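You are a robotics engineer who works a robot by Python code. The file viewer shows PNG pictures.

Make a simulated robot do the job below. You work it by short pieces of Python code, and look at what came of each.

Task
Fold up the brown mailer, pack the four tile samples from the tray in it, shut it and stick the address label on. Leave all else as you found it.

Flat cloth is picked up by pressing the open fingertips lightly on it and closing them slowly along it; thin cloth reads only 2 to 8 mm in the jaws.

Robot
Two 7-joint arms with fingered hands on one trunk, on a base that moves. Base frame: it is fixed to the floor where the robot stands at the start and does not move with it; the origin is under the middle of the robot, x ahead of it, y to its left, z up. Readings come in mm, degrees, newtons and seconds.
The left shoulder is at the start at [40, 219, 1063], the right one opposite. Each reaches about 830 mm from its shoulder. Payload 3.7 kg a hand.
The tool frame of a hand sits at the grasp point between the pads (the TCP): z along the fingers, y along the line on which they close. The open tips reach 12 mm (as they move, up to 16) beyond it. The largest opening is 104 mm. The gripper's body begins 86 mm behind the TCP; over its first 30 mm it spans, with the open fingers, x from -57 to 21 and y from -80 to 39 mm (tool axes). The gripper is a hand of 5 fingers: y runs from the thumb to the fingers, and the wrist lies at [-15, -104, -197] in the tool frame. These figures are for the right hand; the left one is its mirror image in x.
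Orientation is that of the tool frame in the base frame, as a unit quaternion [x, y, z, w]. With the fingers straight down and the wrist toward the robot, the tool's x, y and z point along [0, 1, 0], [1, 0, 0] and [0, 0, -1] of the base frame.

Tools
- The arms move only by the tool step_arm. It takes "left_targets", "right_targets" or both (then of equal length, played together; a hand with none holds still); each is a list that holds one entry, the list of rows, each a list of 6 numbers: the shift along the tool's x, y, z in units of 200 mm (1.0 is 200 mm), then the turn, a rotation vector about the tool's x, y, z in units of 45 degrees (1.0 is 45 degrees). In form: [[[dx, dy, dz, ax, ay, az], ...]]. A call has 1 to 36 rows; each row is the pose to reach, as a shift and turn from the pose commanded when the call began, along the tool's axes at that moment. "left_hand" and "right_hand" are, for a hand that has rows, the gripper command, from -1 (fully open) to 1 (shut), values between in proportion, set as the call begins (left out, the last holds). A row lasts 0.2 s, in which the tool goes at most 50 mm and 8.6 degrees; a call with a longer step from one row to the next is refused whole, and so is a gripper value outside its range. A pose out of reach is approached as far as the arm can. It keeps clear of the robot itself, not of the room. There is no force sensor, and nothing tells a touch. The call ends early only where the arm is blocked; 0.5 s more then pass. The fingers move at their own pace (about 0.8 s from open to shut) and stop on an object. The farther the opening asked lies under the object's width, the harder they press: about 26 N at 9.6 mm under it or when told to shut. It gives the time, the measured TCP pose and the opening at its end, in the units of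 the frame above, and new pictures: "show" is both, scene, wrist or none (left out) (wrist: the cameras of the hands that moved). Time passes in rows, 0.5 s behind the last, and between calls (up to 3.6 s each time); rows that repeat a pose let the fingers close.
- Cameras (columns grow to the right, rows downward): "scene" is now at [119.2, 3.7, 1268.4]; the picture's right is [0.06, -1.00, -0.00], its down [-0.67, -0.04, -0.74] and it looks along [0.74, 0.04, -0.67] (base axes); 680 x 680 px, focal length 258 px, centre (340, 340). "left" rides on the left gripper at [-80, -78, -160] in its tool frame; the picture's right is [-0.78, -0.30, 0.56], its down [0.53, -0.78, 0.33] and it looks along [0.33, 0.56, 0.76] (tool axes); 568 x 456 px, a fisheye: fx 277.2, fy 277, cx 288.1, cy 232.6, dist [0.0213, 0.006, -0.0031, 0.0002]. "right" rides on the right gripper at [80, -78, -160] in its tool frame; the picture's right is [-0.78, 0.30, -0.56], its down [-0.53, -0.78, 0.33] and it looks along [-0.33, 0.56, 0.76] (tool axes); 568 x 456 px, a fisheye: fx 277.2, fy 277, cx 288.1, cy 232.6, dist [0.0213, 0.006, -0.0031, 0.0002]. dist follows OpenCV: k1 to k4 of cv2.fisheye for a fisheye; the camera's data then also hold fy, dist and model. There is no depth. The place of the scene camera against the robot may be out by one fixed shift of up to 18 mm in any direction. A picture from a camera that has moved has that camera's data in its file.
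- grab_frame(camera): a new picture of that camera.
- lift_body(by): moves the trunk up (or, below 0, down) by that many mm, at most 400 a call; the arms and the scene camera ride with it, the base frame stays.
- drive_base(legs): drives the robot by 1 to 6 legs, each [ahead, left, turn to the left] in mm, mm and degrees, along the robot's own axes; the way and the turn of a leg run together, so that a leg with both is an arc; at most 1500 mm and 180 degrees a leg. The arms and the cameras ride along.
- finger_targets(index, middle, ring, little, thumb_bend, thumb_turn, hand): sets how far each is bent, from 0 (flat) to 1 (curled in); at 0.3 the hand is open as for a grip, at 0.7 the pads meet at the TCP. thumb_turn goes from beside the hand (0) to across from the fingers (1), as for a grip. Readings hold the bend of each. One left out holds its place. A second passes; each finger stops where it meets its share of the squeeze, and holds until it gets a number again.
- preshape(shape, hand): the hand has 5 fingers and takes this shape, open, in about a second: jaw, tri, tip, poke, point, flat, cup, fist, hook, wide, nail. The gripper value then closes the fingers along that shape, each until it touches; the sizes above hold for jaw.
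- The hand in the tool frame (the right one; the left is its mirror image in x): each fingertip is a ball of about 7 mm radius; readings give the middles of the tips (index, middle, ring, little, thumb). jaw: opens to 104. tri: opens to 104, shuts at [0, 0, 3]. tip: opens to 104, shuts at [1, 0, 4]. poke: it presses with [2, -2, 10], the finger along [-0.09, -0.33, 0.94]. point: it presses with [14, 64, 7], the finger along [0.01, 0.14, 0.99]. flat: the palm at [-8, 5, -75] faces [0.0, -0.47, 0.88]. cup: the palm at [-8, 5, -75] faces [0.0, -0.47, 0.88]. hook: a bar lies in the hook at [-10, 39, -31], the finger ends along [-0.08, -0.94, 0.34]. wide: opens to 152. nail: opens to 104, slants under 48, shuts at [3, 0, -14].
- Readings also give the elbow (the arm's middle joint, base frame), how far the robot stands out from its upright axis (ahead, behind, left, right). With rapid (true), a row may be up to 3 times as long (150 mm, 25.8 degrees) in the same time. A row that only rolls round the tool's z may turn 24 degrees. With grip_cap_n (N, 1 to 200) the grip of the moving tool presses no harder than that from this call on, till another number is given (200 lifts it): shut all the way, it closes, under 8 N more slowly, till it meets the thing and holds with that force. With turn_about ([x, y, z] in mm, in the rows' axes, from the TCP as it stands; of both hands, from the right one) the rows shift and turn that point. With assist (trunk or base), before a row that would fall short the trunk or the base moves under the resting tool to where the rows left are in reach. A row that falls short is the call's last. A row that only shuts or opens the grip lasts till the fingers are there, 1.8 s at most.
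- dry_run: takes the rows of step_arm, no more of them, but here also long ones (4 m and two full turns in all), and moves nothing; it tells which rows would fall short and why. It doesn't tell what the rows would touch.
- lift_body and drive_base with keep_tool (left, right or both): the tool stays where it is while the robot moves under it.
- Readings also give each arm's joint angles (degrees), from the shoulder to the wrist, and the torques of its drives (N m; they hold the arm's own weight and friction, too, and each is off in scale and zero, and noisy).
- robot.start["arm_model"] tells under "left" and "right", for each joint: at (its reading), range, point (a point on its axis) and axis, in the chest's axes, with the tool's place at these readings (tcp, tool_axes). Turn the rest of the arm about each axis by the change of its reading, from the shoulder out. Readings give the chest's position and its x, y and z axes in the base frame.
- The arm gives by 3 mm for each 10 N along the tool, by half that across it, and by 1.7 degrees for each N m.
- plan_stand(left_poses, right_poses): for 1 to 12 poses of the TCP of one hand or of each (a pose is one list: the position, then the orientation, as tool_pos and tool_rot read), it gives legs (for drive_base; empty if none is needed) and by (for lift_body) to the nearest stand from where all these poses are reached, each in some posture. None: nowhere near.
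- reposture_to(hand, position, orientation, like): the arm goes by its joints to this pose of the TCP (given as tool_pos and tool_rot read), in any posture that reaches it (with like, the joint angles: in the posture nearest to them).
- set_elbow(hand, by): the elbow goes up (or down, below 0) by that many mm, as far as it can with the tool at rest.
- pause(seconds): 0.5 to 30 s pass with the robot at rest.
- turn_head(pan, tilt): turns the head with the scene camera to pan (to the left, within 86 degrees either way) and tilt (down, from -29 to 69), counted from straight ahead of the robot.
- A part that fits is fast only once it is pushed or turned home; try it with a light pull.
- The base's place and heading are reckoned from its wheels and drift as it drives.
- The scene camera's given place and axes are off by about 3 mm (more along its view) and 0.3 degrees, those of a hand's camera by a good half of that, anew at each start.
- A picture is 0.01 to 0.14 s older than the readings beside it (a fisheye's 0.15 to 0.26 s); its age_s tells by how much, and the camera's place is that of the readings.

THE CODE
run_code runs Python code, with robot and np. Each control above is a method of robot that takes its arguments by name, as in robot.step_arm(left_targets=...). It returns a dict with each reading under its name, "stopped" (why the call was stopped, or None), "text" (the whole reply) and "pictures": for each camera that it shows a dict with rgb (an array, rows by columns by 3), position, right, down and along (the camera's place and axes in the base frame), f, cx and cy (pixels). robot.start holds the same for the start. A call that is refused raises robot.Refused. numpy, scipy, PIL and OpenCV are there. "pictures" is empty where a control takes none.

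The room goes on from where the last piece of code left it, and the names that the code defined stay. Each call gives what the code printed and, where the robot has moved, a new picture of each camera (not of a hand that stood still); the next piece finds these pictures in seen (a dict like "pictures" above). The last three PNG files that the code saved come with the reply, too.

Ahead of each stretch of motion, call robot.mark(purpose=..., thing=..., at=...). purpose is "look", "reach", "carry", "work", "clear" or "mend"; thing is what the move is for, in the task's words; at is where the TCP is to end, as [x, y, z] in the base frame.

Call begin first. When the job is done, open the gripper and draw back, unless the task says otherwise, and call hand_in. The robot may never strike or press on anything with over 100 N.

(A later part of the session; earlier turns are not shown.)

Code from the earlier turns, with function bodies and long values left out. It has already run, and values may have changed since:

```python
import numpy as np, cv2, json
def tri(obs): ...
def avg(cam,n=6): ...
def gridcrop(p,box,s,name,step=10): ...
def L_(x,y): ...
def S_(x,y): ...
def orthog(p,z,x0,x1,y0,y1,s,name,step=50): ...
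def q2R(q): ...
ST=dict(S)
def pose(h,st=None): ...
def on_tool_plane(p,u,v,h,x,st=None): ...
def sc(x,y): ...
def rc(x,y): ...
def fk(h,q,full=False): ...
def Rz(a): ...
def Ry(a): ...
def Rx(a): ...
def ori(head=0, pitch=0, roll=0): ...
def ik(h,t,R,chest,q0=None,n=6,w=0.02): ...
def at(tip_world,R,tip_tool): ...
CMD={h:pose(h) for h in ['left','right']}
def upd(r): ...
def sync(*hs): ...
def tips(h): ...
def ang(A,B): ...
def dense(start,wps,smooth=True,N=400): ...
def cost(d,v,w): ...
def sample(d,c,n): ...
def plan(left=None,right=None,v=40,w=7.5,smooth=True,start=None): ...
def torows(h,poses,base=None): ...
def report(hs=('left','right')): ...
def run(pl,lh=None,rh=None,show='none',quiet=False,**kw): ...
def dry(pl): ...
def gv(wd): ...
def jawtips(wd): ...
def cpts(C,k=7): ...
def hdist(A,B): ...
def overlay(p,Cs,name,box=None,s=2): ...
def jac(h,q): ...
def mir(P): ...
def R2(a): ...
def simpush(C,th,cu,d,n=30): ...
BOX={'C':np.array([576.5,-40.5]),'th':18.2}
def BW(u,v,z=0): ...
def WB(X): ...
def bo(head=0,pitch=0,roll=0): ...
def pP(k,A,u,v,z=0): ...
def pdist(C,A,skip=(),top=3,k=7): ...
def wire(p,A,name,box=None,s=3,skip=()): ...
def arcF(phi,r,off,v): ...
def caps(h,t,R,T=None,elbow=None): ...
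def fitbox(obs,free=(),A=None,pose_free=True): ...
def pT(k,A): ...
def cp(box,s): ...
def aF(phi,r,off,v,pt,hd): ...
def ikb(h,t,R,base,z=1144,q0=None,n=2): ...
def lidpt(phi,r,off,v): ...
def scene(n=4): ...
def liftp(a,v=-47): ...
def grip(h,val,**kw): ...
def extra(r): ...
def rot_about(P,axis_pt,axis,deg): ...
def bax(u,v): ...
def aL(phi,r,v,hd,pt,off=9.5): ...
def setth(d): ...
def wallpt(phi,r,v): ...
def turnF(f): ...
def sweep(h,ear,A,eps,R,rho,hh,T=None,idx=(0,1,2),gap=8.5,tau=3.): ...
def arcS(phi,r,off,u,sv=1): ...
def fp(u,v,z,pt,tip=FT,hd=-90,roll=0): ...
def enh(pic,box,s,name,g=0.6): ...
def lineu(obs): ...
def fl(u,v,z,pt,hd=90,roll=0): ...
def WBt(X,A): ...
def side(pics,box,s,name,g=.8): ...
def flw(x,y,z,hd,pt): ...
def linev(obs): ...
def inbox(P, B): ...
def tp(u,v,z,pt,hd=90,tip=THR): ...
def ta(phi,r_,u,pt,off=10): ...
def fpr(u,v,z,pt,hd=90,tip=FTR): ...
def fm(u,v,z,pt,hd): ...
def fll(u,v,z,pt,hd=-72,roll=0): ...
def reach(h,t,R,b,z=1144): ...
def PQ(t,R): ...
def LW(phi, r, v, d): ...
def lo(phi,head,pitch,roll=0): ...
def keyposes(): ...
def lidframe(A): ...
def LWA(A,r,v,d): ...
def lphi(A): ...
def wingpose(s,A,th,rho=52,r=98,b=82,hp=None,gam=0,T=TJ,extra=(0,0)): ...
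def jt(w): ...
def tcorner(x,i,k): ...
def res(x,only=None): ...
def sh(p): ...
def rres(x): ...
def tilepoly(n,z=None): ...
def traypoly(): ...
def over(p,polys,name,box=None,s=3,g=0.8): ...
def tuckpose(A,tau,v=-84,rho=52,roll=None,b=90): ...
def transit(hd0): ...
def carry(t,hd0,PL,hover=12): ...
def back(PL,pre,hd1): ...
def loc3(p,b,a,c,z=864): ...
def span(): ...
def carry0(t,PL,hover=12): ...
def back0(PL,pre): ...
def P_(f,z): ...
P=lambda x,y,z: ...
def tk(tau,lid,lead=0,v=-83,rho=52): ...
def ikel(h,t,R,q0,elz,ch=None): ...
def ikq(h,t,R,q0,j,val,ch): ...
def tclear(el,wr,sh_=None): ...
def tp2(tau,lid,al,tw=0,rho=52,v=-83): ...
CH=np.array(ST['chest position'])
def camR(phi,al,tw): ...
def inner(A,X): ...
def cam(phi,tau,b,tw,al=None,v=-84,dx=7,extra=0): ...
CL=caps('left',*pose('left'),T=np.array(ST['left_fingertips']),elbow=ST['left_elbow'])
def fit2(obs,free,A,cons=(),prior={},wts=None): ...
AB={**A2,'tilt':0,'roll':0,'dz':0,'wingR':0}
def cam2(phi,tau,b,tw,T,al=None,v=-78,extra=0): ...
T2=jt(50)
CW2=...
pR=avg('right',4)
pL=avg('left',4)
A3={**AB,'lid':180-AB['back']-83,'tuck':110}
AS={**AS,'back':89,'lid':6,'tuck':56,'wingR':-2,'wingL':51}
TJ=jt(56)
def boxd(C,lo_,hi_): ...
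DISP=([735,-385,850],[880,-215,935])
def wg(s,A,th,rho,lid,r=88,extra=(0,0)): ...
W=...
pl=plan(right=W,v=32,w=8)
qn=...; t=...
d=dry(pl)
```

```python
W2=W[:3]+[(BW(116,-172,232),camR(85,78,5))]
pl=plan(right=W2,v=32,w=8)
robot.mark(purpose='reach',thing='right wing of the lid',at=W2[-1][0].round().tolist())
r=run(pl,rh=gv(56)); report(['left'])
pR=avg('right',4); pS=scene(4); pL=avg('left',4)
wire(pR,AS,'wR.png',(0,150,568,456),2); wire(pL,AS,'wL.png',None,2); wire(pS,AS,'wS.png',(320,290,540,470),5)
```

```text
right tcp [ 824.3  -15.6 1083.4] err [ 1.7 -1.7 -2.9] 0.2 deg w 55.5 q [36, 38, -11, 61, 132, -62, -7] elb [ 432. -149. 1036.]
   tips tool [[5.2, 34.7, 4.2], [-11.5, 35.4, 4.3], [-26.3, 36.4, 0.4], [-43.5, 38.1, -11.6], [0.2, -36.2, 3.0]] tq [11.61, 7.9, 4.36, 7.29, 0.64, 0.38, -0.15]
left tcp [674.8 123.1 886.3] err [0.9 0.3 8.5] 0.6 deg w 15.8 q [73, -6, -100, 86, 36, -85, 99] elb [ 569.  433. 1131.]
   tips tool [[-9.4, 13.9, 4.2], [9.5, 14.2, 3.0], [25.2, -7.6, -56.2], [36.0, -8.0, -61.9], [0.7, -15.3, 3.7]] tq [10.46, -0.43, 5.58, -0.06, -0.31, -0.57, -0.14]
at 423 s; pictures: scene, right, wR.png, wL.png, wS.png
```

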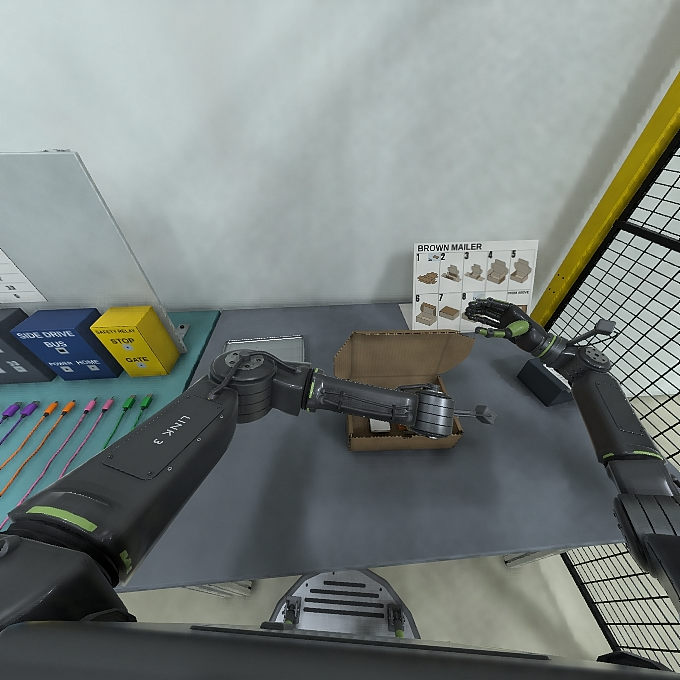

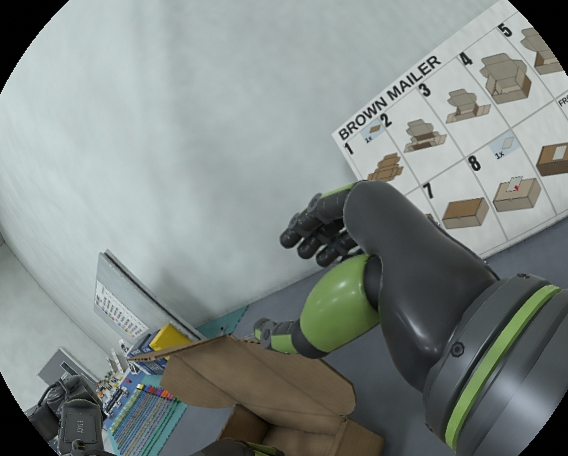

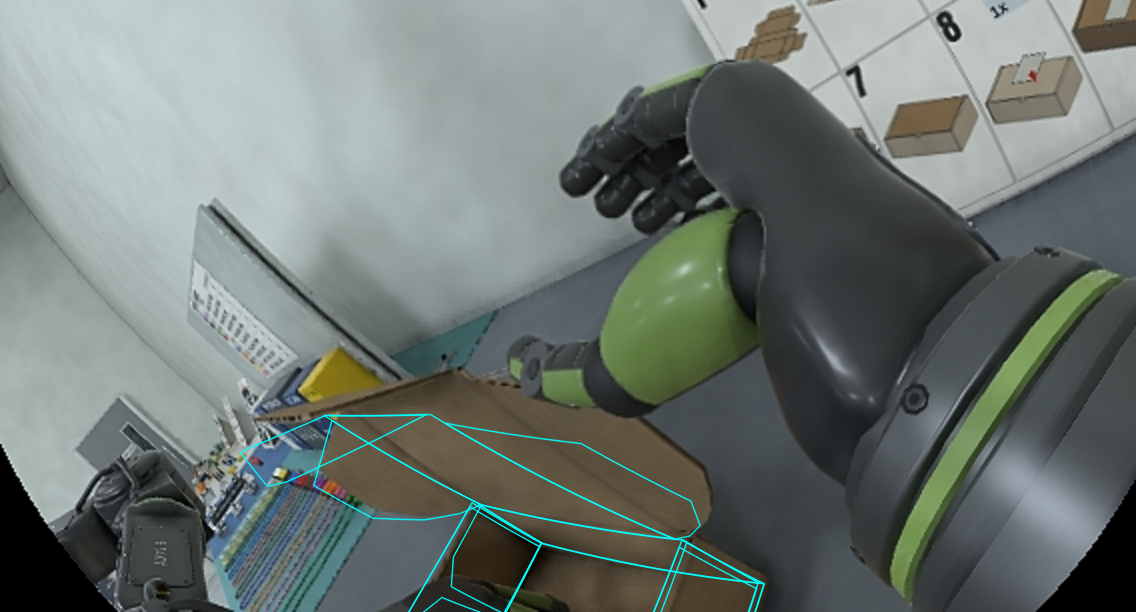

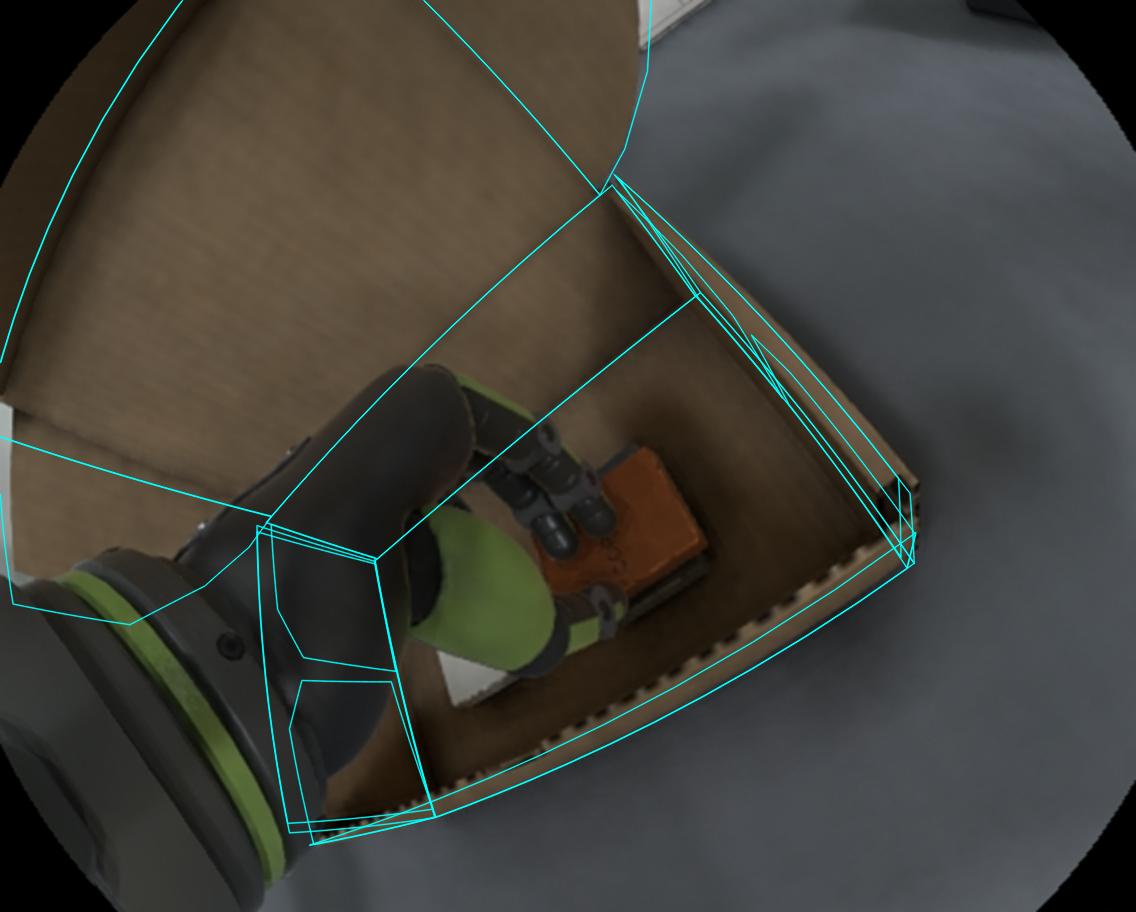

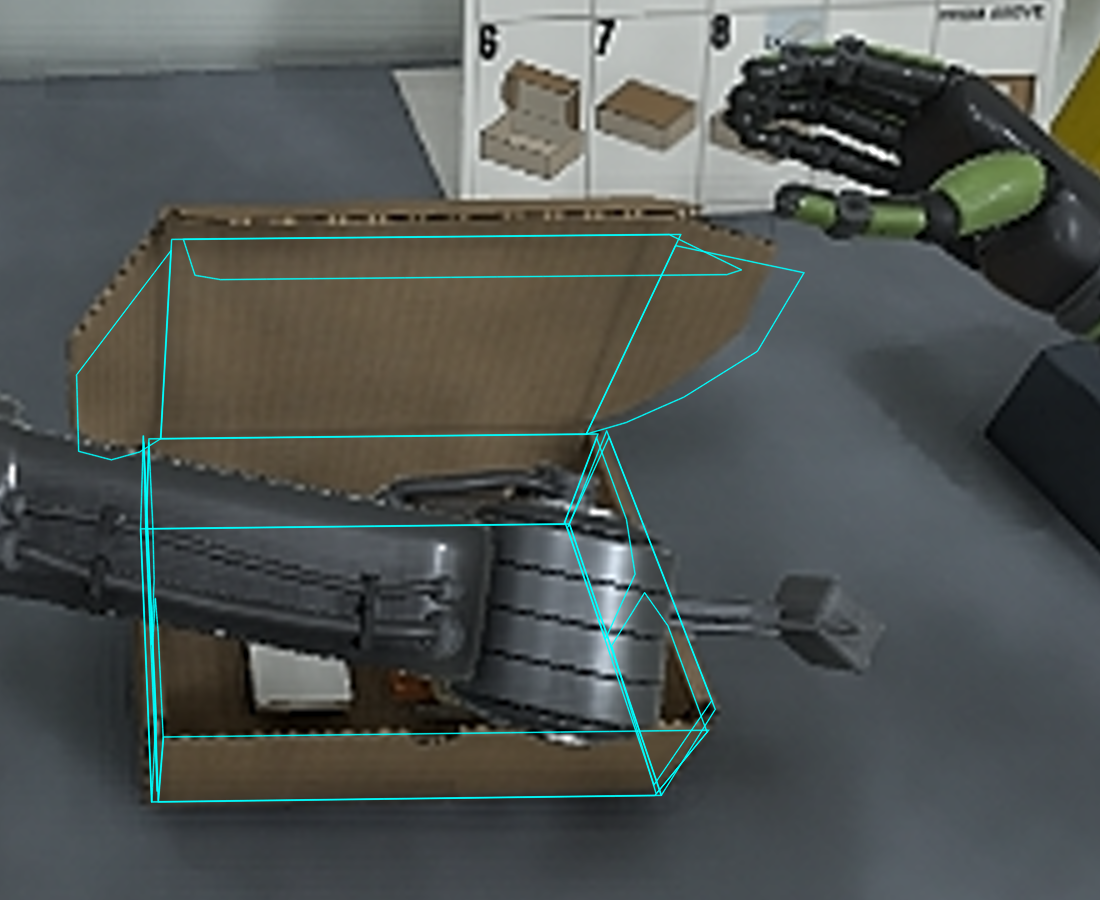

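```python
obs=[(pS,(348,450),'base',(-76,118,-2.5)),(pS,(452,449),'base',(-76,-118,-2.5)),(pL,(305,95),'lid',(151,-109)),(pL,(341,151),'base',(76,-111)),
 (pS,(354,331.6),'lid',(299,109)),(pS,(475,339),'wingR',(271,-174)),(pS,(333.6,359),'wingL',(271,174)),(pS,(459.6,332.2),'tuck',(364,-99)),
 (pR,(229,335),'lid',(299,-109)),(pR,(353.5,383.5),'wingR',(215,-174)),(pR,(129,359.5),'tuck',(364,99)),(pL,(6,201),'lid',(292,109))]
AS=fit2(obs,('lid','tuck','wingL','wingR','back'),AS,prior={'back':(89,2)})
wire(pR,AS,'wR.png',(0,150,568,456),2); wire(pS,AS,'wS.png',(320,290,540,470),5); print(lphi(AS))
```

```text
C [696.3 149. ] th 4.0 {'lid': -6.7, 'tuck': 60.1, 'wingL': 50.4, 'wingR': -7.8, 'back': 92.1} res [ 2.7  0.6  0.1 -0.5 -3.2  2.6  3.  -2.2 -0.3 -0.4  0.8 -1.9  1.5 -2.8
  2.8  0.8 -0.5  0.3 -1.8 -0.2  0.2 -0.5 -0.6 -0.3  1.5]
94.598631766733
at 423 s; pictures: wR.png, wS.png
```

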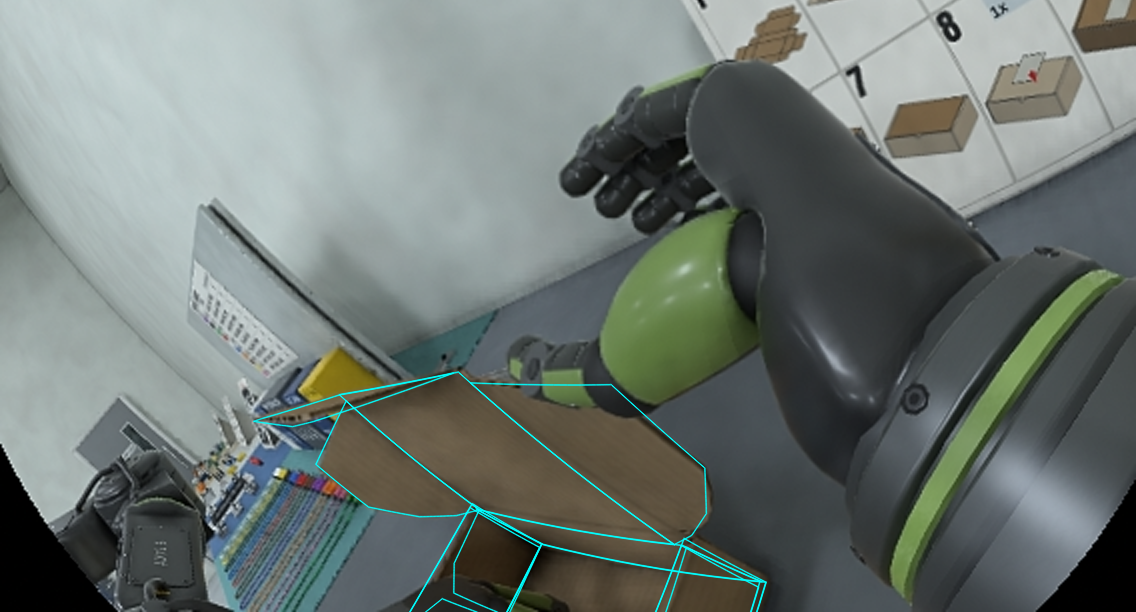

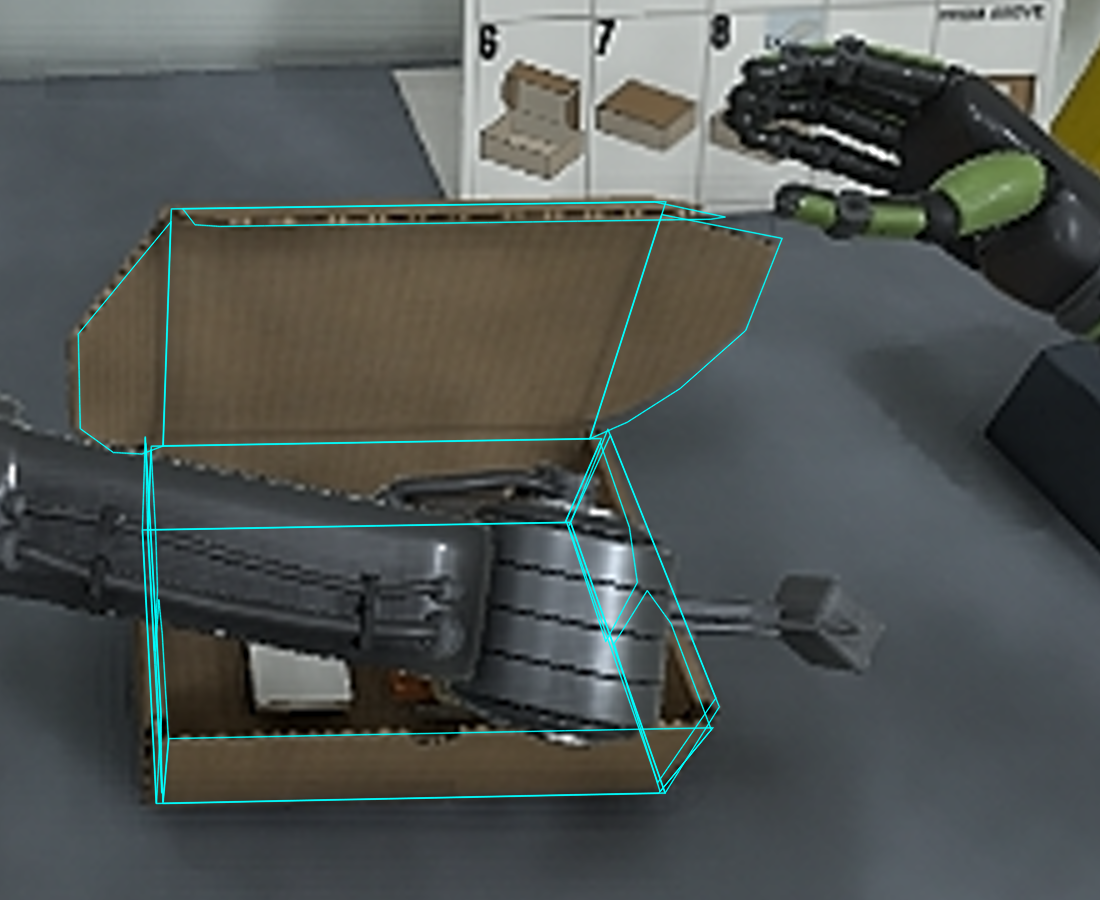

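```python
L0=AS['lid']
def wg(s,A,th,rho,dl,r=82,b=86,hp=88,extra=(0,0)): return wingpose(s,{**A,'lid':L0+dl},th,rho,r,b=b,hp=hp,T=TJ,extra=extra)
SW=[(-8,57,0,112,97,(2,-8)),(-8,57,0,86,95,(0,-5)),(10,58,7,82,92,(0,0)),(28,57,11,82,89,(0,0)),(46,56,14,82,86,(0,0)),(62,54,14,82,86,(0,0)),(80,51,11,82,86,(0,0)),(95,49,8,82,86,(0,0)),(113,48,6,82,86,(0,0))]
W=[(BW(140,-172,222),wg(-1,AS,-8,57,0,b=97,hp=84)[1])]+[wg(-1,AS,th,rho,dl,r,b,extra=e) for th,rho,dl,r,b,e in SW]
CL=caps('left',*pose('left'),T=np.array(ST['left_fingertips']),elbow=ST['left_elbow'])
qn=np.array(ST['right_joint angles'])
for (t,R),s in zip(W,[SW[0]]+SW):
    A={**AS,'lid':L0+s[2],'wingR':s[0]}
    C=caps('right',t,R,TJ); q,e,el,wr=ikq('right',t,R,qn,4,125,CH); qn=q
    print(s[0],WB(t).round(),pdist(C,A,top=3),hdist(C,CL)[0],boxd(C,*DISP),q.round()[3:],tclear(el,wr))
pl=plan(right=W,v=20,w=7); d=dry(pl); print(d['text'][:100])
```

```text
-8 [ 140. -172.  222.] [(15.2, 'wingR', 'th'), (49.2, 'lid', 'th'), (54.2, 'tuck', 'th')] 177.3 (76, 'wrist') [ 55. 125. -62.  -1.] 187.0
-8 [ 143. -174.  186.] [(4.4, 'wingR', 'th'), (52.7, 'lid', 'th'), (67.2, 'tuck', 'th')] 164.2 (48, 'wrist') [ 50. 125. -63.  -2.] 169.0
-8 [ 138. -171.  160.] [(1.6, 'wingR', 'th'), (49.8, 'lid', 'th'), (80.6, 'tuck', 'th')] 150.6 (23, 'wrist') [ 43. 125. -68.  -7.] 143.0
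10 [ 105. -172.  158.] [(-1.0, 'wingR', 'th'), (49.6, 'lid', 'th'), (82.5, 'outR', 'th')] 135.9 (23, 'wrist') [ 50. 125. -70.  -5.] 142.0
28 [  82. -166.  156.] [(-1.0, 'wingR', 'th'), (48.9, 'lid', 'th'), (72.0, 'outR', 'f3')] 123.1 (24, 'wrist') [ 55. 125. -72.  -4.] 140.0
46 [  63. -156.  152.] [(-1.0, 'wingR', 'th'), (43.7, 'lid', 'f1'), (51.8, 'outR', 'f3')] 108.7 (27, 'wrist') [ 58. 125. -74.  -3.] 136.0
62 [  53. -144.  150.] [(-1.0, 'wingR', 'th'), (28.4, 'lid', 'f1'), (38.7, 'outR', 'f3')] 95.5 (35, 'wrist') [ 63. 125. -72.  -2.] 134.0
80 [  52. -128.  152.] [(-1.0, 'wingR', 'th'), (14.8, 'lid', 'f1'), (30.5, 'outR', 'f3')] 81.7 (43, 'wrist') [ 67. 125. -69.  -1.] 137.0
95 [  55. -115.  155.] [(-1.0, 'wingR', 'th'), (10.8, 'lid', 'f1'), (30.2, 'outR', 'f3')] 71.7 (49, 'wrist') [ 69. 125. -67.   0.] 139.0
113 [  60. -100.  157.] [(-1.0, 'wingR', 'th'), (12.8, 'lid', 'f0'), (34.5, 'outR', 'f3')] 61.0 (57, 'wrist') [ 71. 125. -64.   1.] 141.0
14 rows; every row is in reach
right fingertips at the last pose, as now bent (base frame): [[800.0, 61.0, 1016.0], [800.0, 61.0, 999.0], [802.0, 57.0, 983.0], [807.0, 46.0, 967.0], [730.0, 50.0, 1007.0]]
every row is in reach
right fingertips at the last pose, as now bent (base frame): [[800.0, 61.0, 10
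at 423 s; pictures: scene
```

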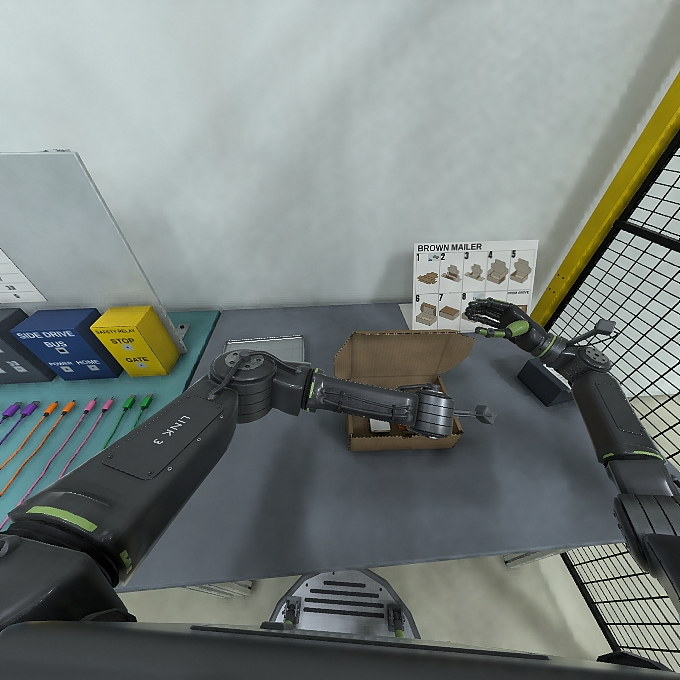

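```python
SW[0]=(-8,57,0,112,97,(1,-13)); SW[1]=(-8,56,0,86,95,(0,-8))
W=[(BW(144,-172,222),wg(-1,AS,-8,57,0,b=97,hp=84)[1])]+[wg(-1,AS,th,rho,dl,r,b,extra=e) for th,rho,dl,r,b,e in SW]
pl=plan(right=W,v=18,w=7); d=dry(pl); assert 'every row' in d['text']
robot.mark(purpose='work',thing='right wing of the lid',at=W[-1][0].round().tolist())
r=run(pl); report(['left'])
pR=avg('right',4); pS=scene(4); pL=avg('left',4)
A4={**AS,'lid':L0+6,'wingR':110}
wire(pR,A4,'wR.png',(0,100,568,456),2); wire(pL,A4,'wL.png',None,2); wire(pS,A4,'wS.png',(320,290,540,470),5)
```

```text
15 rows; every row is in reach
right fingertips at the last pose, as now bent (base frame): [[800.0, 61.0, 1016.0], [800.0, 61.0, 999.0], [802.0, 57.0, 983.0], [807.0, 46.0, 967.0], [730.0, 50.0, 1007.0]]
right tcp [ 766.4   52.8 1009.2] err [ 3.7 -0.8 -2.1] 0.3 deg w 57.2 q [26, 38, -17, 71, 132, -61, -2] elb [ 397. -145. 1009.]
   tips tool [[5.2, 34.7, 4.2], [-11.5, 35.4, 4.3], [-26.3, 36.4, 0.4], [-43.5, 38.1, -11.6], [-1.4, -37.8, 2.4]] tq [9.82, 5.84, 4.23, 8.0, 0.7, -0.11, -0.11]
left tcp [675.  123.2 886.4] err [1.1 0.4 8.6] 0.5 deg w 15.2 q [73, -6, -100, 86, 36, -85, 99] elb [ 571.  432. 1135.]
   tips tool [[-9.4, 13.9, 4.2], [9.5, 14.2, 3.0], [25.2, -7.6, -56.2], [36.0, -8.0, -61.9], [0.7, -15.3, 3.7]] tq [10.23, -1.33, 5.51, -0.41, -0.28, -0.55, -0.14]
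at 427 s; pictures: scene, right, wR.png, wL.png, wS.png
```

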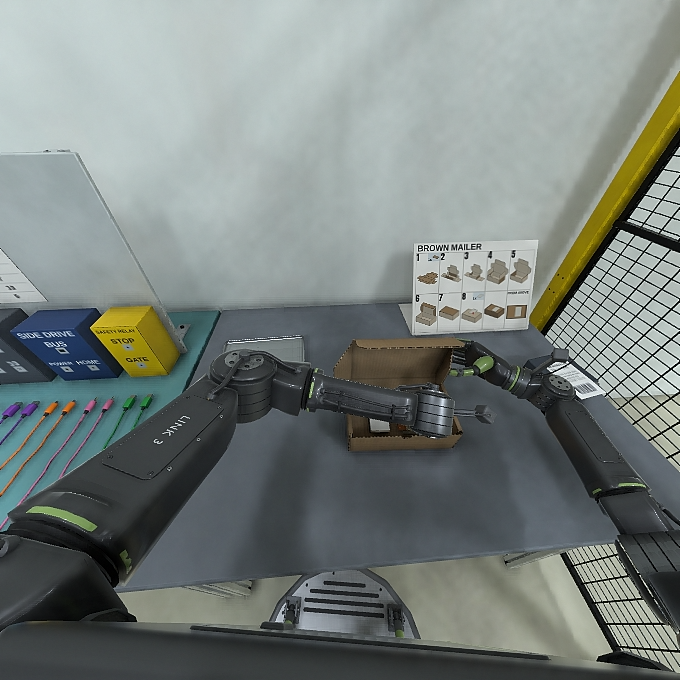

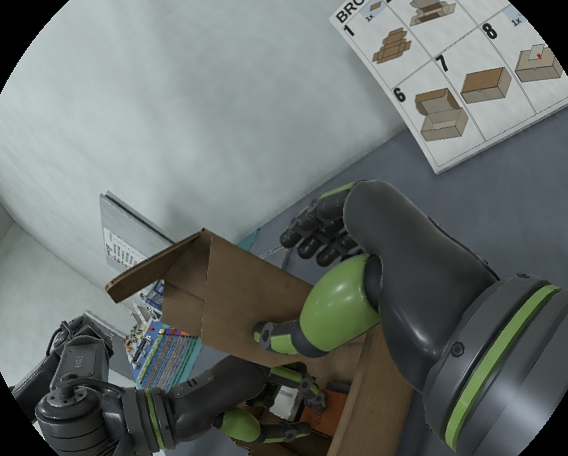

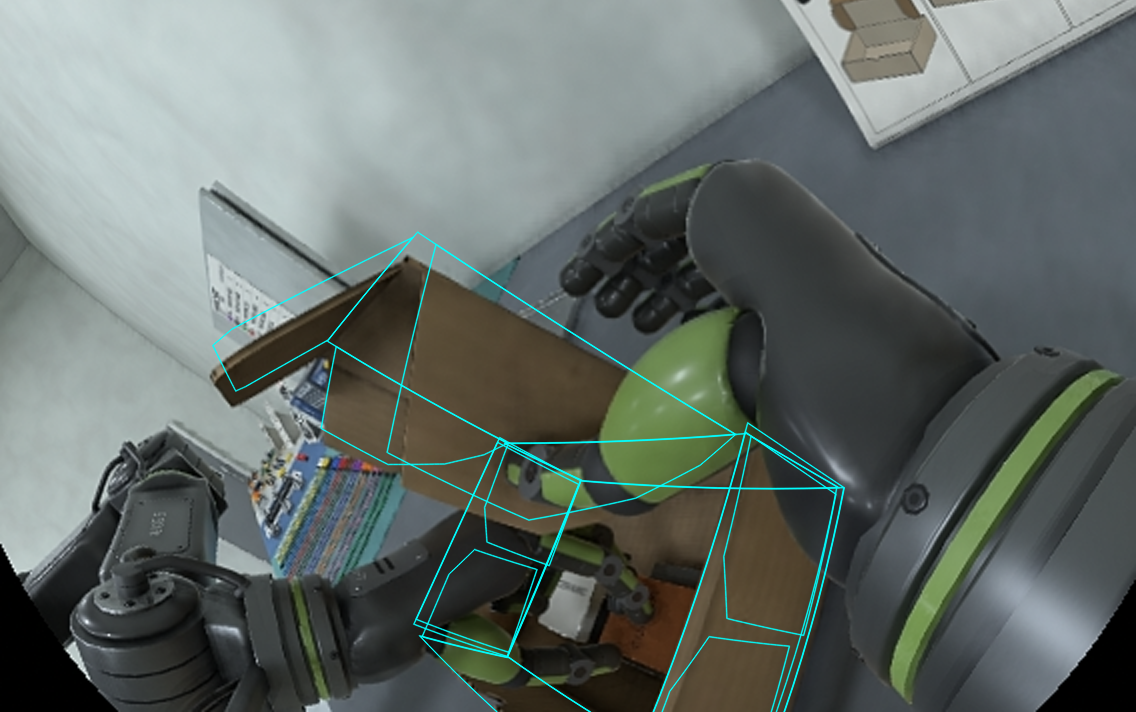

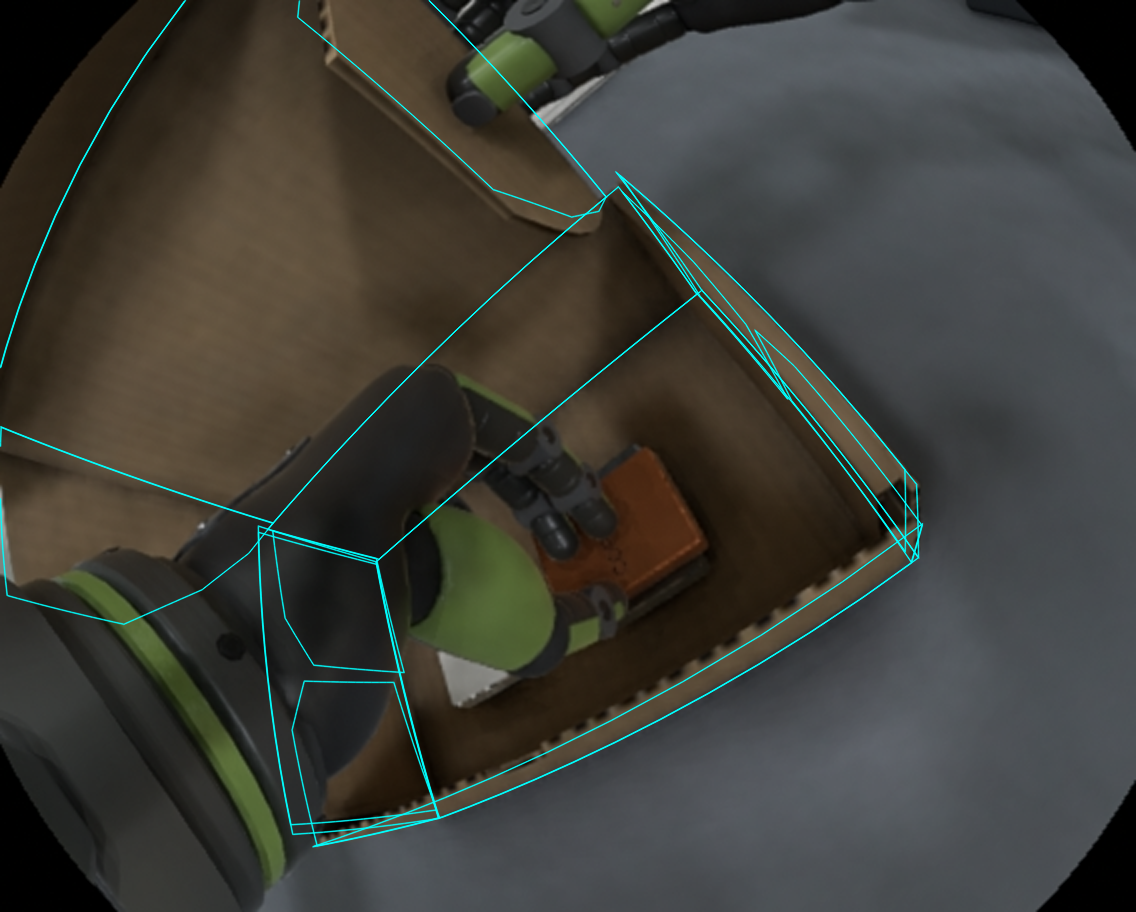

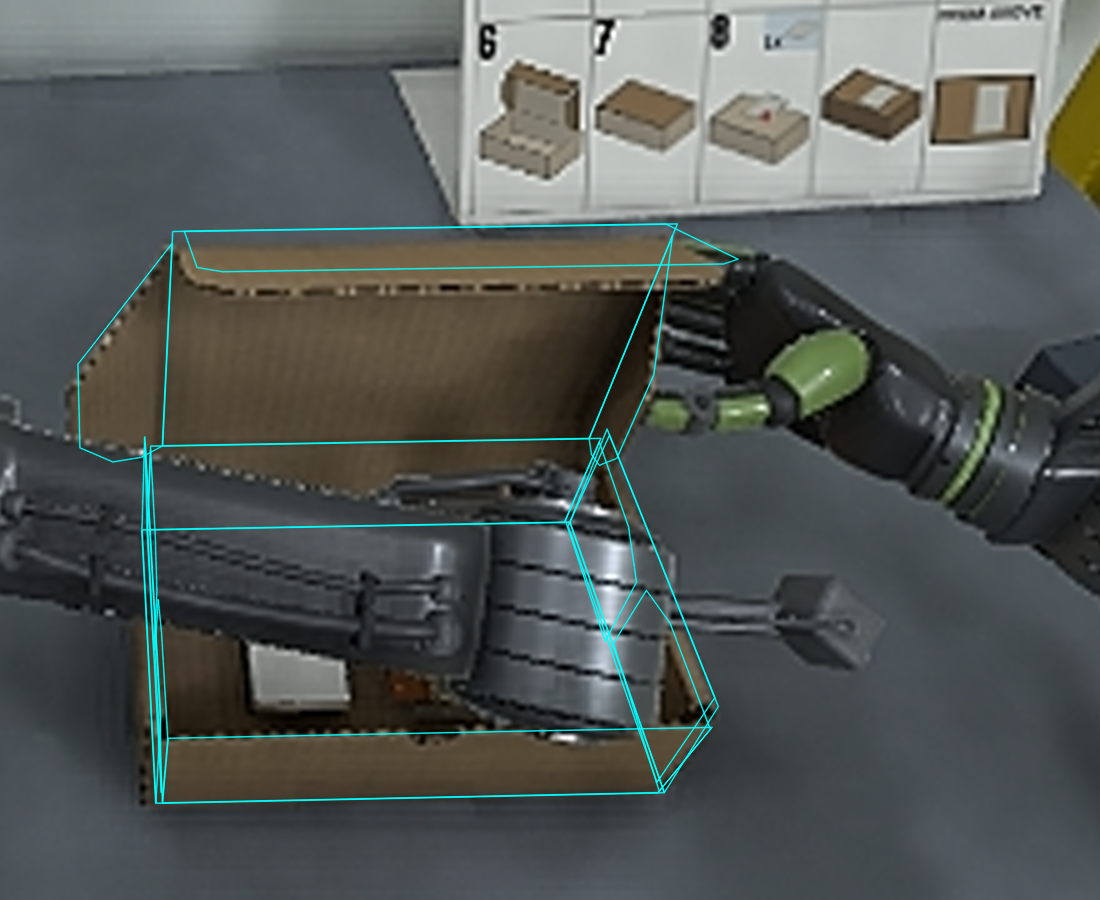

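```python
obs=[(pS,(348,450.3),'base',(-76,118,-2.5)),(pS,(452,449),'base',(-76,-118,-2.5)),(pL,(303,96),'lid',(151,-109)),(pL,(341,151),'base',(76,-111)),
 (pS,(354.5,338),'lid',(299,109)),(pS,(333.4,367),'wingL',(271,174)),(pS,(465,345.5),'tuck',(364,-99)),(pS,(359.5,346),'tuck',(364,99)),
 (pR,(203.5,229),'lid',(299,-109)),(pR,(202,337),'wingR',(271,-174)),(pR,(116,302),'tuck',(364,99)),(pL,(163,31),'wingR',(271,-174)),(pL,(255,108),'wingR',(215,-174)),
 (pR,(372.5,313.5),'outR',(76,-193))][:-1]
A4=fit2(obs,('lid','tuck','wingL','wingR','back'),A4,cons=[('wingR',tips('right')[4],-9.5,0.7)],prior={'back':(90,1.5)})
wire(pR,A4,'wR.png',(0,100,568,456),2); wire(pL,A4,'wL.png',None,2); print(lphi(A4))
print((np.linalg.inv(pT('lid',A4))@np.r_[tips('right')[4],1]).round(1),(np.linalg.inv(pT('lid',A4))@np.r_[tips('right')[0],1]).round(1))
```

```text
C [697.2 149.9] th 3.9 {'lid': 12.8, 'tuck': 52.3, 'wingL': 48.6, 'wingR': 111.3, 'back': 86.0} res [ 2.1 -0.3 -0.6 -0.9 -5.7 -1.9  2.5 -2.  -0.6  1.4  0.5 -0.7  1.3  0.2
  2.   1.1 -1.6  1.2 -1.3  2.4  1.7 -1.8 -1.  -1.6 -1.6 -0.7  0.  -2.7]
81.1983779109005
[ 236.3 -102.    44.1    1. ] [234.  -94.8 -28.3   1. ]
at 427 s; pictures: wR.png, wL.png
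```

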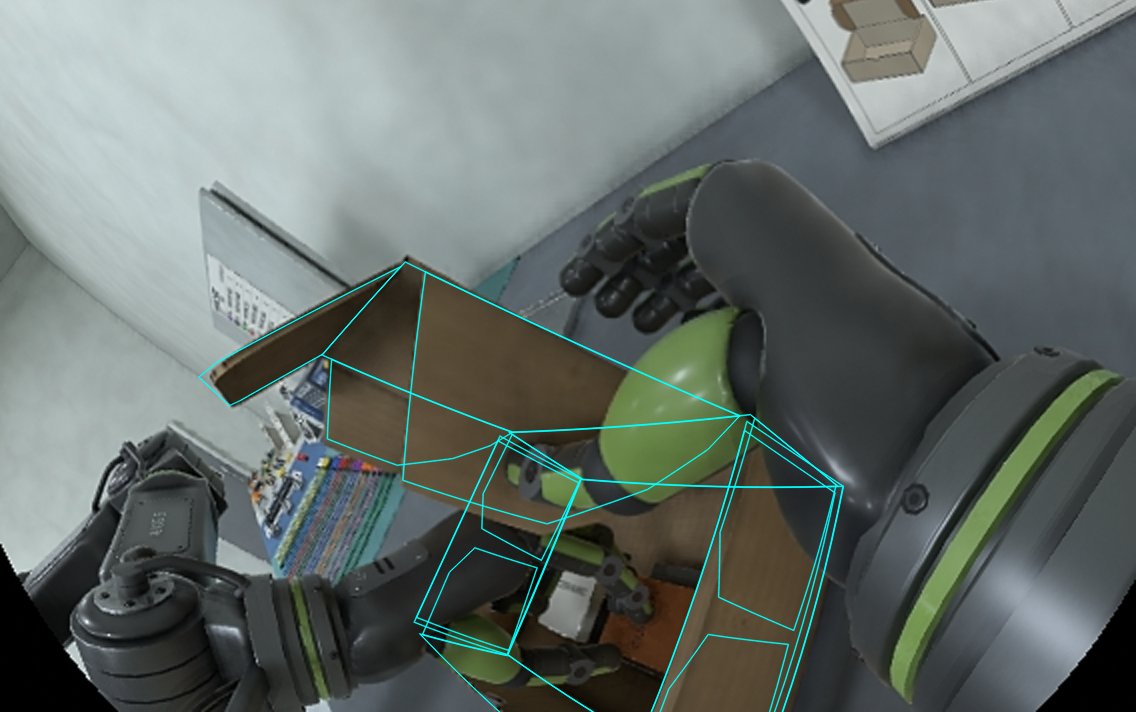

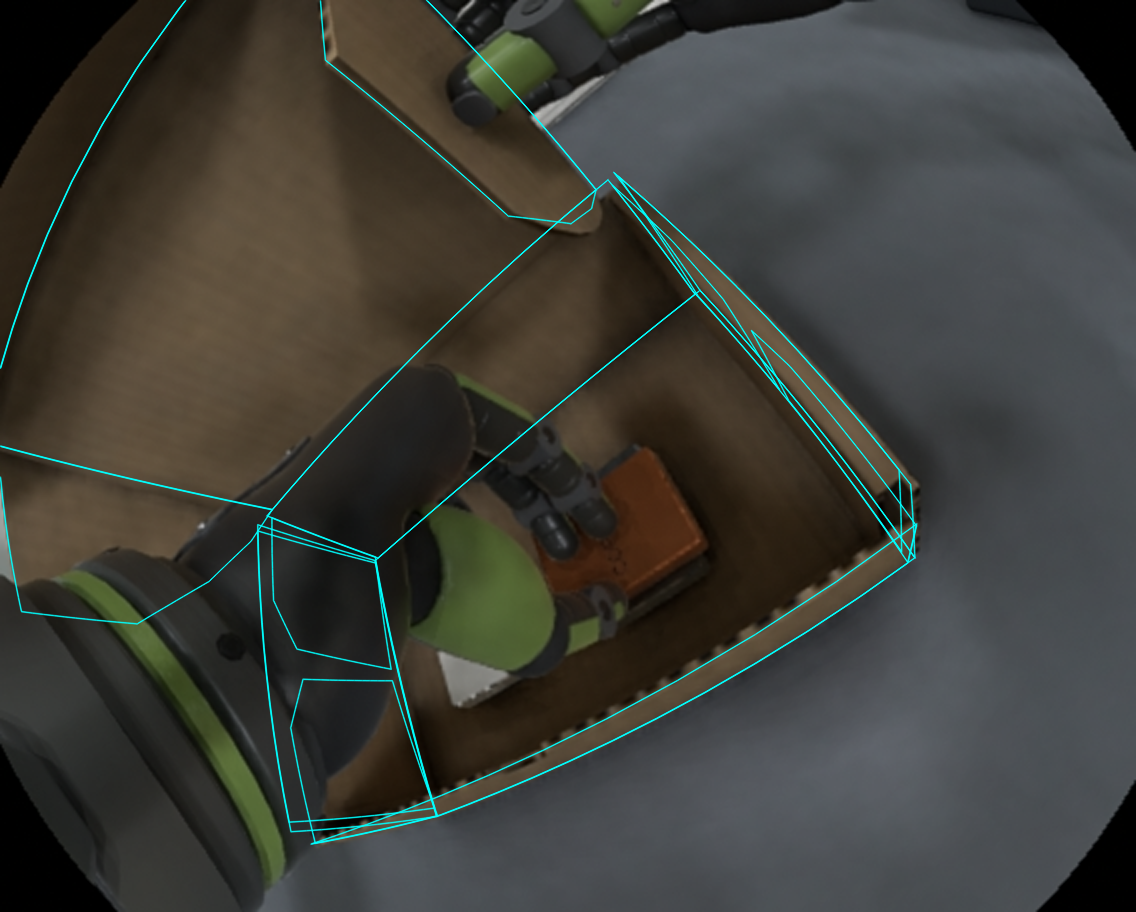

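```python
BOX['C']=np.array([696.8,150.0]); BOX['th']=3.9
AS={**A4,'back':89,'lid':91-82,'tuck':54,'wingR':108,'wingL':49}
def AP(phi,**k): return {**AS,'lid':180-AS['back']-phi,**k}
def tri_t(w): 
    T=np.array([[9,w/2+7.5,4],[-9,w/2+7.5,4],[-25,-7,-57],[-36,-8,-63],[0,-w/2-8,3.2]],float); return T
def crad(s,phi,th,b,r,w=50,gap=0,dh=4,d=None,dv=0):
    T=jt(w) if s<0 else tri_t(w); M=np.array([-s,1,1.])
    A=AP(phi); R=lo(phi+dh,-90*s,b); n=-pT('lid',A)[:3,2]
    if d is None: d=max(n@(R@((T[i]-T[4])*M)) for i in (0,)) -9.5-gap if False else min(n@(R@((T[i]-T[4])*M)) for i in (0,1))-9.5-gap
    c,sn=np.cos(np.radians(th)),np.sin(np.radians(th)); rho=(d+10*c)/sn; v=109+rho*c+10*sn+dv
    X=LWA(A,r,s*v,d); return (at(X,R,T[4]*M),R),round(d),round(rho),WB(X).round()
qr=np.array(ST['right_joint angles']); ql=np.array(ST['left_joint angles'])
SEQ=[(80,82,82,82,4),(74,100,76,82,1),(62,103,66,80,0),(50,103,58,77,0),(41,100,54,75,0),(35,97,52,74,0)]
for phi,th,b,r_,gap in SEQ:
    A=AP(phi,wingR=th,wingL=th); out=[]
    for s,h,T in((-1,'right',jt(50)),(1,'left',tri_t(50))):
        (t,R),d_,rho,X=crad(s,phi,th,b,r_,gap=gap); C=caps(h,t,R,T)
        q,e,el,wr=ikq(h,t,R,qr,4,132,CH)
        print(h,phi,WB(t).round(),'d',d_,'rho',rho,'thumb',X,pdist(C,A,top=4),boxd(C,*DISP)[0],q.round(),'e%.0f'%e,el.round())
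```

```text
right 80 [  47. -125.  151.] d 50 rho 52 thumb [  14. -126.  147.] [(-0.5, 'wingR', 'th'), (5.5, 'lid', 'f1'), (27.7, 'outR', 'f3'), (29.8, 'inR', 'f3')] 32 [ 27.  36. -13.  63. 132. -72.  -9.] e0 [ 404. -140. 1009.]
left 80 [ 46. 125. 150.] d 50 rho 52 thumb [ 13. 126. 147.] [(-0.5, 'wingL', 'th'), (5.5, 'lid', 'f1'), (48.4, 'outL', 'p3'), (50.4, 'inL', 'p3')] 483 [ 25.  32. -41.  93. 132. -22.  -6.] e0 [400. 641. 985.]
right 74 [  37. -105.  146.] d 51 rho 51 thumb [   5. -110.  140.] [(-0.5, 'wingR', 'th'), (0.5, 'lid', 'f1'), (25.8, 'outR', 'f3'), (26.1, 'inR', 'f3')] 27 [ 30.  34. -14.  59. 132. -78. -16.] e0 [ 419. -128. 1009.]
left 74 [ 37. 105. 146.] d 52 rho 51 thumb [  5. 110. 139.] [(-0.5, 'wingL', 'th'), (0.5, 'lid', 'f1'), (32.0, 'outL', 'p3'), (33.5, 'inL', 'p3')] 460 [ 26.  28. -40.  88. 132. -31. -14.] e0 [410. 620. 978.]
right 62 [ 26. -98. 136.] d 49 rho 48 thumb [  -3. -108.  123.] [(-0.5, 'lid', 'f1'), (-0.5, 'wingR', 'th'), (27.4, 'back', 'f3'), (28.8, 'inR', 'f3')] 21 [ 38.  31. -20.  47. 132. -91. -31.] e0 [ 453. -114. 1025.]
left 62 [ 25.  97. 135.] d 49 rho 48 thumb [ -4. 108. 123.] [(-0.5, 'lid', 'f1'), (-0.5, 'wingL', 'th'), (24.8, 'outL', 'p3'), (25.8, 'inL', 'p3')] 445 [ 30.  24. -38.  79. 132. -46. -27.] e0 [430. 601. 980.]
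right 50 [ 18. -94. 123.] d 44 rho 43 thumb [  -6. -109.  105.] [(-0.5, 'lid', 'f1'), (-0.5, 'wingR', 'th'), (18.3, 'inR', 'th'), (19.1, 'outR', 'th')] 27 [ 45.  30. -27.  38. 132. -99. -47.] e0 [ 479. -107. 1045.]
left 50 [ 17.  94. 123.] d 45 rho 44 thumb [ -7. 109. 105.] [(-0.5, 'lid', 'f1'), (-0.5, 'wingL', 'th'), (18.0, 'inL', 'th'), (18.9, 'outL', 'th')] 437 [ 34.  23. -41.  73. 132. -54. -39.] e0 [450. 595. 993.]
right 41 [ 14. -95. 113.] d 42 rho 41 thumb [  -7. -112.   93.] [(-0.5, 'lid', 'f1'), (-0.5, 'wingR', 'th'), (5.2, 'inR', 'th'), (6.3, 'outR', 'th')] 31 [  47.   30.  -31.   36.  132. -102.  -57.] e0 [ 486. -106. 1054.]
left 41 [ 13.  95. 113.] d 42 rho 41 thumb [ -7. 112.  92.] [(-0.5, 'lid', 'f1'), (-0.5, 'wingL', 'th'), (4.9, 'inL', 'th'), (6.0, 'outL', 'th')] 434 [ 37.  24. -44.  72. 132. -57. -47.] e0 [ 459.  598. 1000.]
right 35 [ 11. -96. 106.] d 40 rho 39 thumb [  -6. -114.   84.] [(-3.3, 'inR', 'th'), (-1.8, 'outR', 'th'), (-0.5, 'lid', 'f1'), (-0.5, 'wingR', 'th')] 33 [  48.   31.  -33.   36.  132. -102.  -63.] e0 [ 487. -108. 1056.]
left 35 [ 11.  96. 106.] d 41 rho 40 thumb [ -7. 114.  84.] [(-3.6, 'inL', 'th'), (-2.1, 'outL', 'th'), (-0.5, 'lid', 'f1'), (-0.5, 'wingL', 'th')] 434 [ 38.  24. -46.  72. 132. -57. -53.] e0 [ 462.  601. 1005.]
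at 427 s; pictures: none, as the robot has not moved
```

```python
def lroll(a,hp=86): # left hand rolled from fingers-down (0) to the side pose (90)
    return lo(hp*a/90.,-a*0+0,0) if False else Rz(BOX['th'])@Rx(-a)@ori(0,0)
R1=lo(86,-90,84); print(ang(R1,lroll(88)),ang(R1,lroll(-88)))
print(WB(CMD['left'][0]).round(1),WB(pose('left')[0]).round(1))
Rh=CMD['left'][1]; u0,v0,_=WB(CMD['left'][0])
WL=[(BW(u0,v0,60),Rh),(BW(-32,-5,104),lroll(6)),(BW(-45,60,122),lroll(30)),(BW(-42,150,135),lroll(60)),(BW(0,198,148),lroll(80)),(BW(52,196,153),R1)]
WR=[crad(-1,81,84,84,83,w=56,d=46)[0]]
pl=plan(left=WL,right=WR,v=38,w=7.5)
A=AP(82,wingR=95)
for i,((t,R),(t2,R2_)) in enumerate(zip(pl['left'],pl['right'])):
    C=caps('left',t,R,tri_t(14)); print(i,WB(t).round(),pdist(C,A,skip=('base',),top=3),hdist(C,caps('right',t2,R2_,jt(56)))[0],WB(t2).round())
d=dry(pl); print(d['text'][:100])
```

```text
7.4257889167506645 177.79465337282878
[-24.7 -25.6  23.5] [-23.6 -25.3  32.1]
0 [-25. -26.  40.] [(18.6, 'front', 'thenar'), (54.5, 'lid', 'back'), (54.6, 'back', 'p1')] 57.6 [  59. -101.  157.]
1 [-25. -24.  70.] [(28.9, 'front', 'th'), (51.1, 'lid', 'back'), (52.9, 'tuck', 'wrist')] 51.3 [  59. -103.  157.]
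2 [-31.  -8. 101.] [(35.9, 'front', 'th'), (42.8, 'tuck', 'back'), (53.3, 'lid', 'p1')] 75.9 [  58. -104.  156.]
3 [-37.  12. 112.] [(38.6, 'front', 'th'), (39.8, 'tuck', 'back'), (58.0, 'lid', 'p1')] 100.8 [  58. -106.  156.]
4 [-42.  31. 117.] [(39.7, 'front', 'th'), (41.4, 'tuck', 'back'), (49.5, 'wingL', 'back')] 124.3 [  58. -107.  156.]
5 [-45.  50. 120.] [(32.4, 'wingL', 'back'), (41.3, 'front', 'th'), (43.7, 'tuck', 'back')] 145.1 [  58. -109.  156.]
6 [-45.  70. 124.] [(21.2, 'wingL', 'back'), (44.5, 'front', 'th'), (46.4, 'inL', 'f1')] 164.8 [  57. -110.  155.]
7 [-45.  92. 127.] [(17.7, 'wingL', 'palm'), (35.5, 'inL', 'f1'), (36.7, 'outL', 'f1')] 186.5 [  57. -112.  155.]
8 [-44. 114. 130.] [(15.9, 'wingL', 'p1'), (32.5, 'inL', 'f1'), (32.6, 'outL', 'f1')] 209.0 [  57. -114.  155.]
9 [-43. 135. 132.] [(12.5, 'wingL', 'p0'), (38.4, 'outL', 'f1'), (39.4, 'inL', 'f1')] 231.4 [  56. -115.  154.]
10 [-41. 155. 136.] [(20.5, 'wingL', 'p0'), (51.1, 'outL', 'f1'), (52.6, 'inL', 'f1')] 253.1 [  56. -117.  154.]
11 [-31. 176. 141.] [(28.7, 'wingL', 'f0'), (68.0, 'outL', 'f1'), (69.8, 'inL', 'f1')] 274.8 [  56. -118.  154.]
12 [-13. 194. 145.] [(29.9, 'wingL', 'f0'), (83.6, 'outL', 'f1'), (85.5, 'inL', 'f1')] 293.0 [  56. -120.  154.]
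13 [ 11. 198. 150.] [(31.9, 'wingL', 'f0'), (84.5, 'lid', 'f0'), (88.5, 'outL', 'f1')] 298.0 [  55. -121.  153.]
14 [ 37. 197. 152.] [(33.2, 'wingL', 'th'), (75.2, 'lid', 'f0'), (88.7, 'outL', 'f1')] 293.9 [  55. -123.  153.]
15 [ 52. 196. 153.] [(36.6, 'wingL', 'th'), (72.8, 'lid', 'f0'), (88.4, 'outL', 'f1')] 292.2 [  55. -123.  153.]
16 rows; every row is in reach
left fingertips at the last pose, as now bent (base frame): [[750.0, 345.0, 1021.0], [751.0, 346.0, 1003.0], [734.0, 406.0, 986.0], [734.0, 412.0, 975.0], [722.0, 348.0, 1010.0]]
right fingertips at the last pose, as now bent (base frame): [[796.0, 39.0, 1014.0], [798.0, 39.0, 997.0], [801.0, 36.0, 981.0], [806.0, 24.0, 965.0], [725.0, 26.0, 1001.0]]
every row is in reach
left fingertips at the last pose, as now bent (base frame): [[750.0, 345.0, 10
at 427 s; pictures: scene
```

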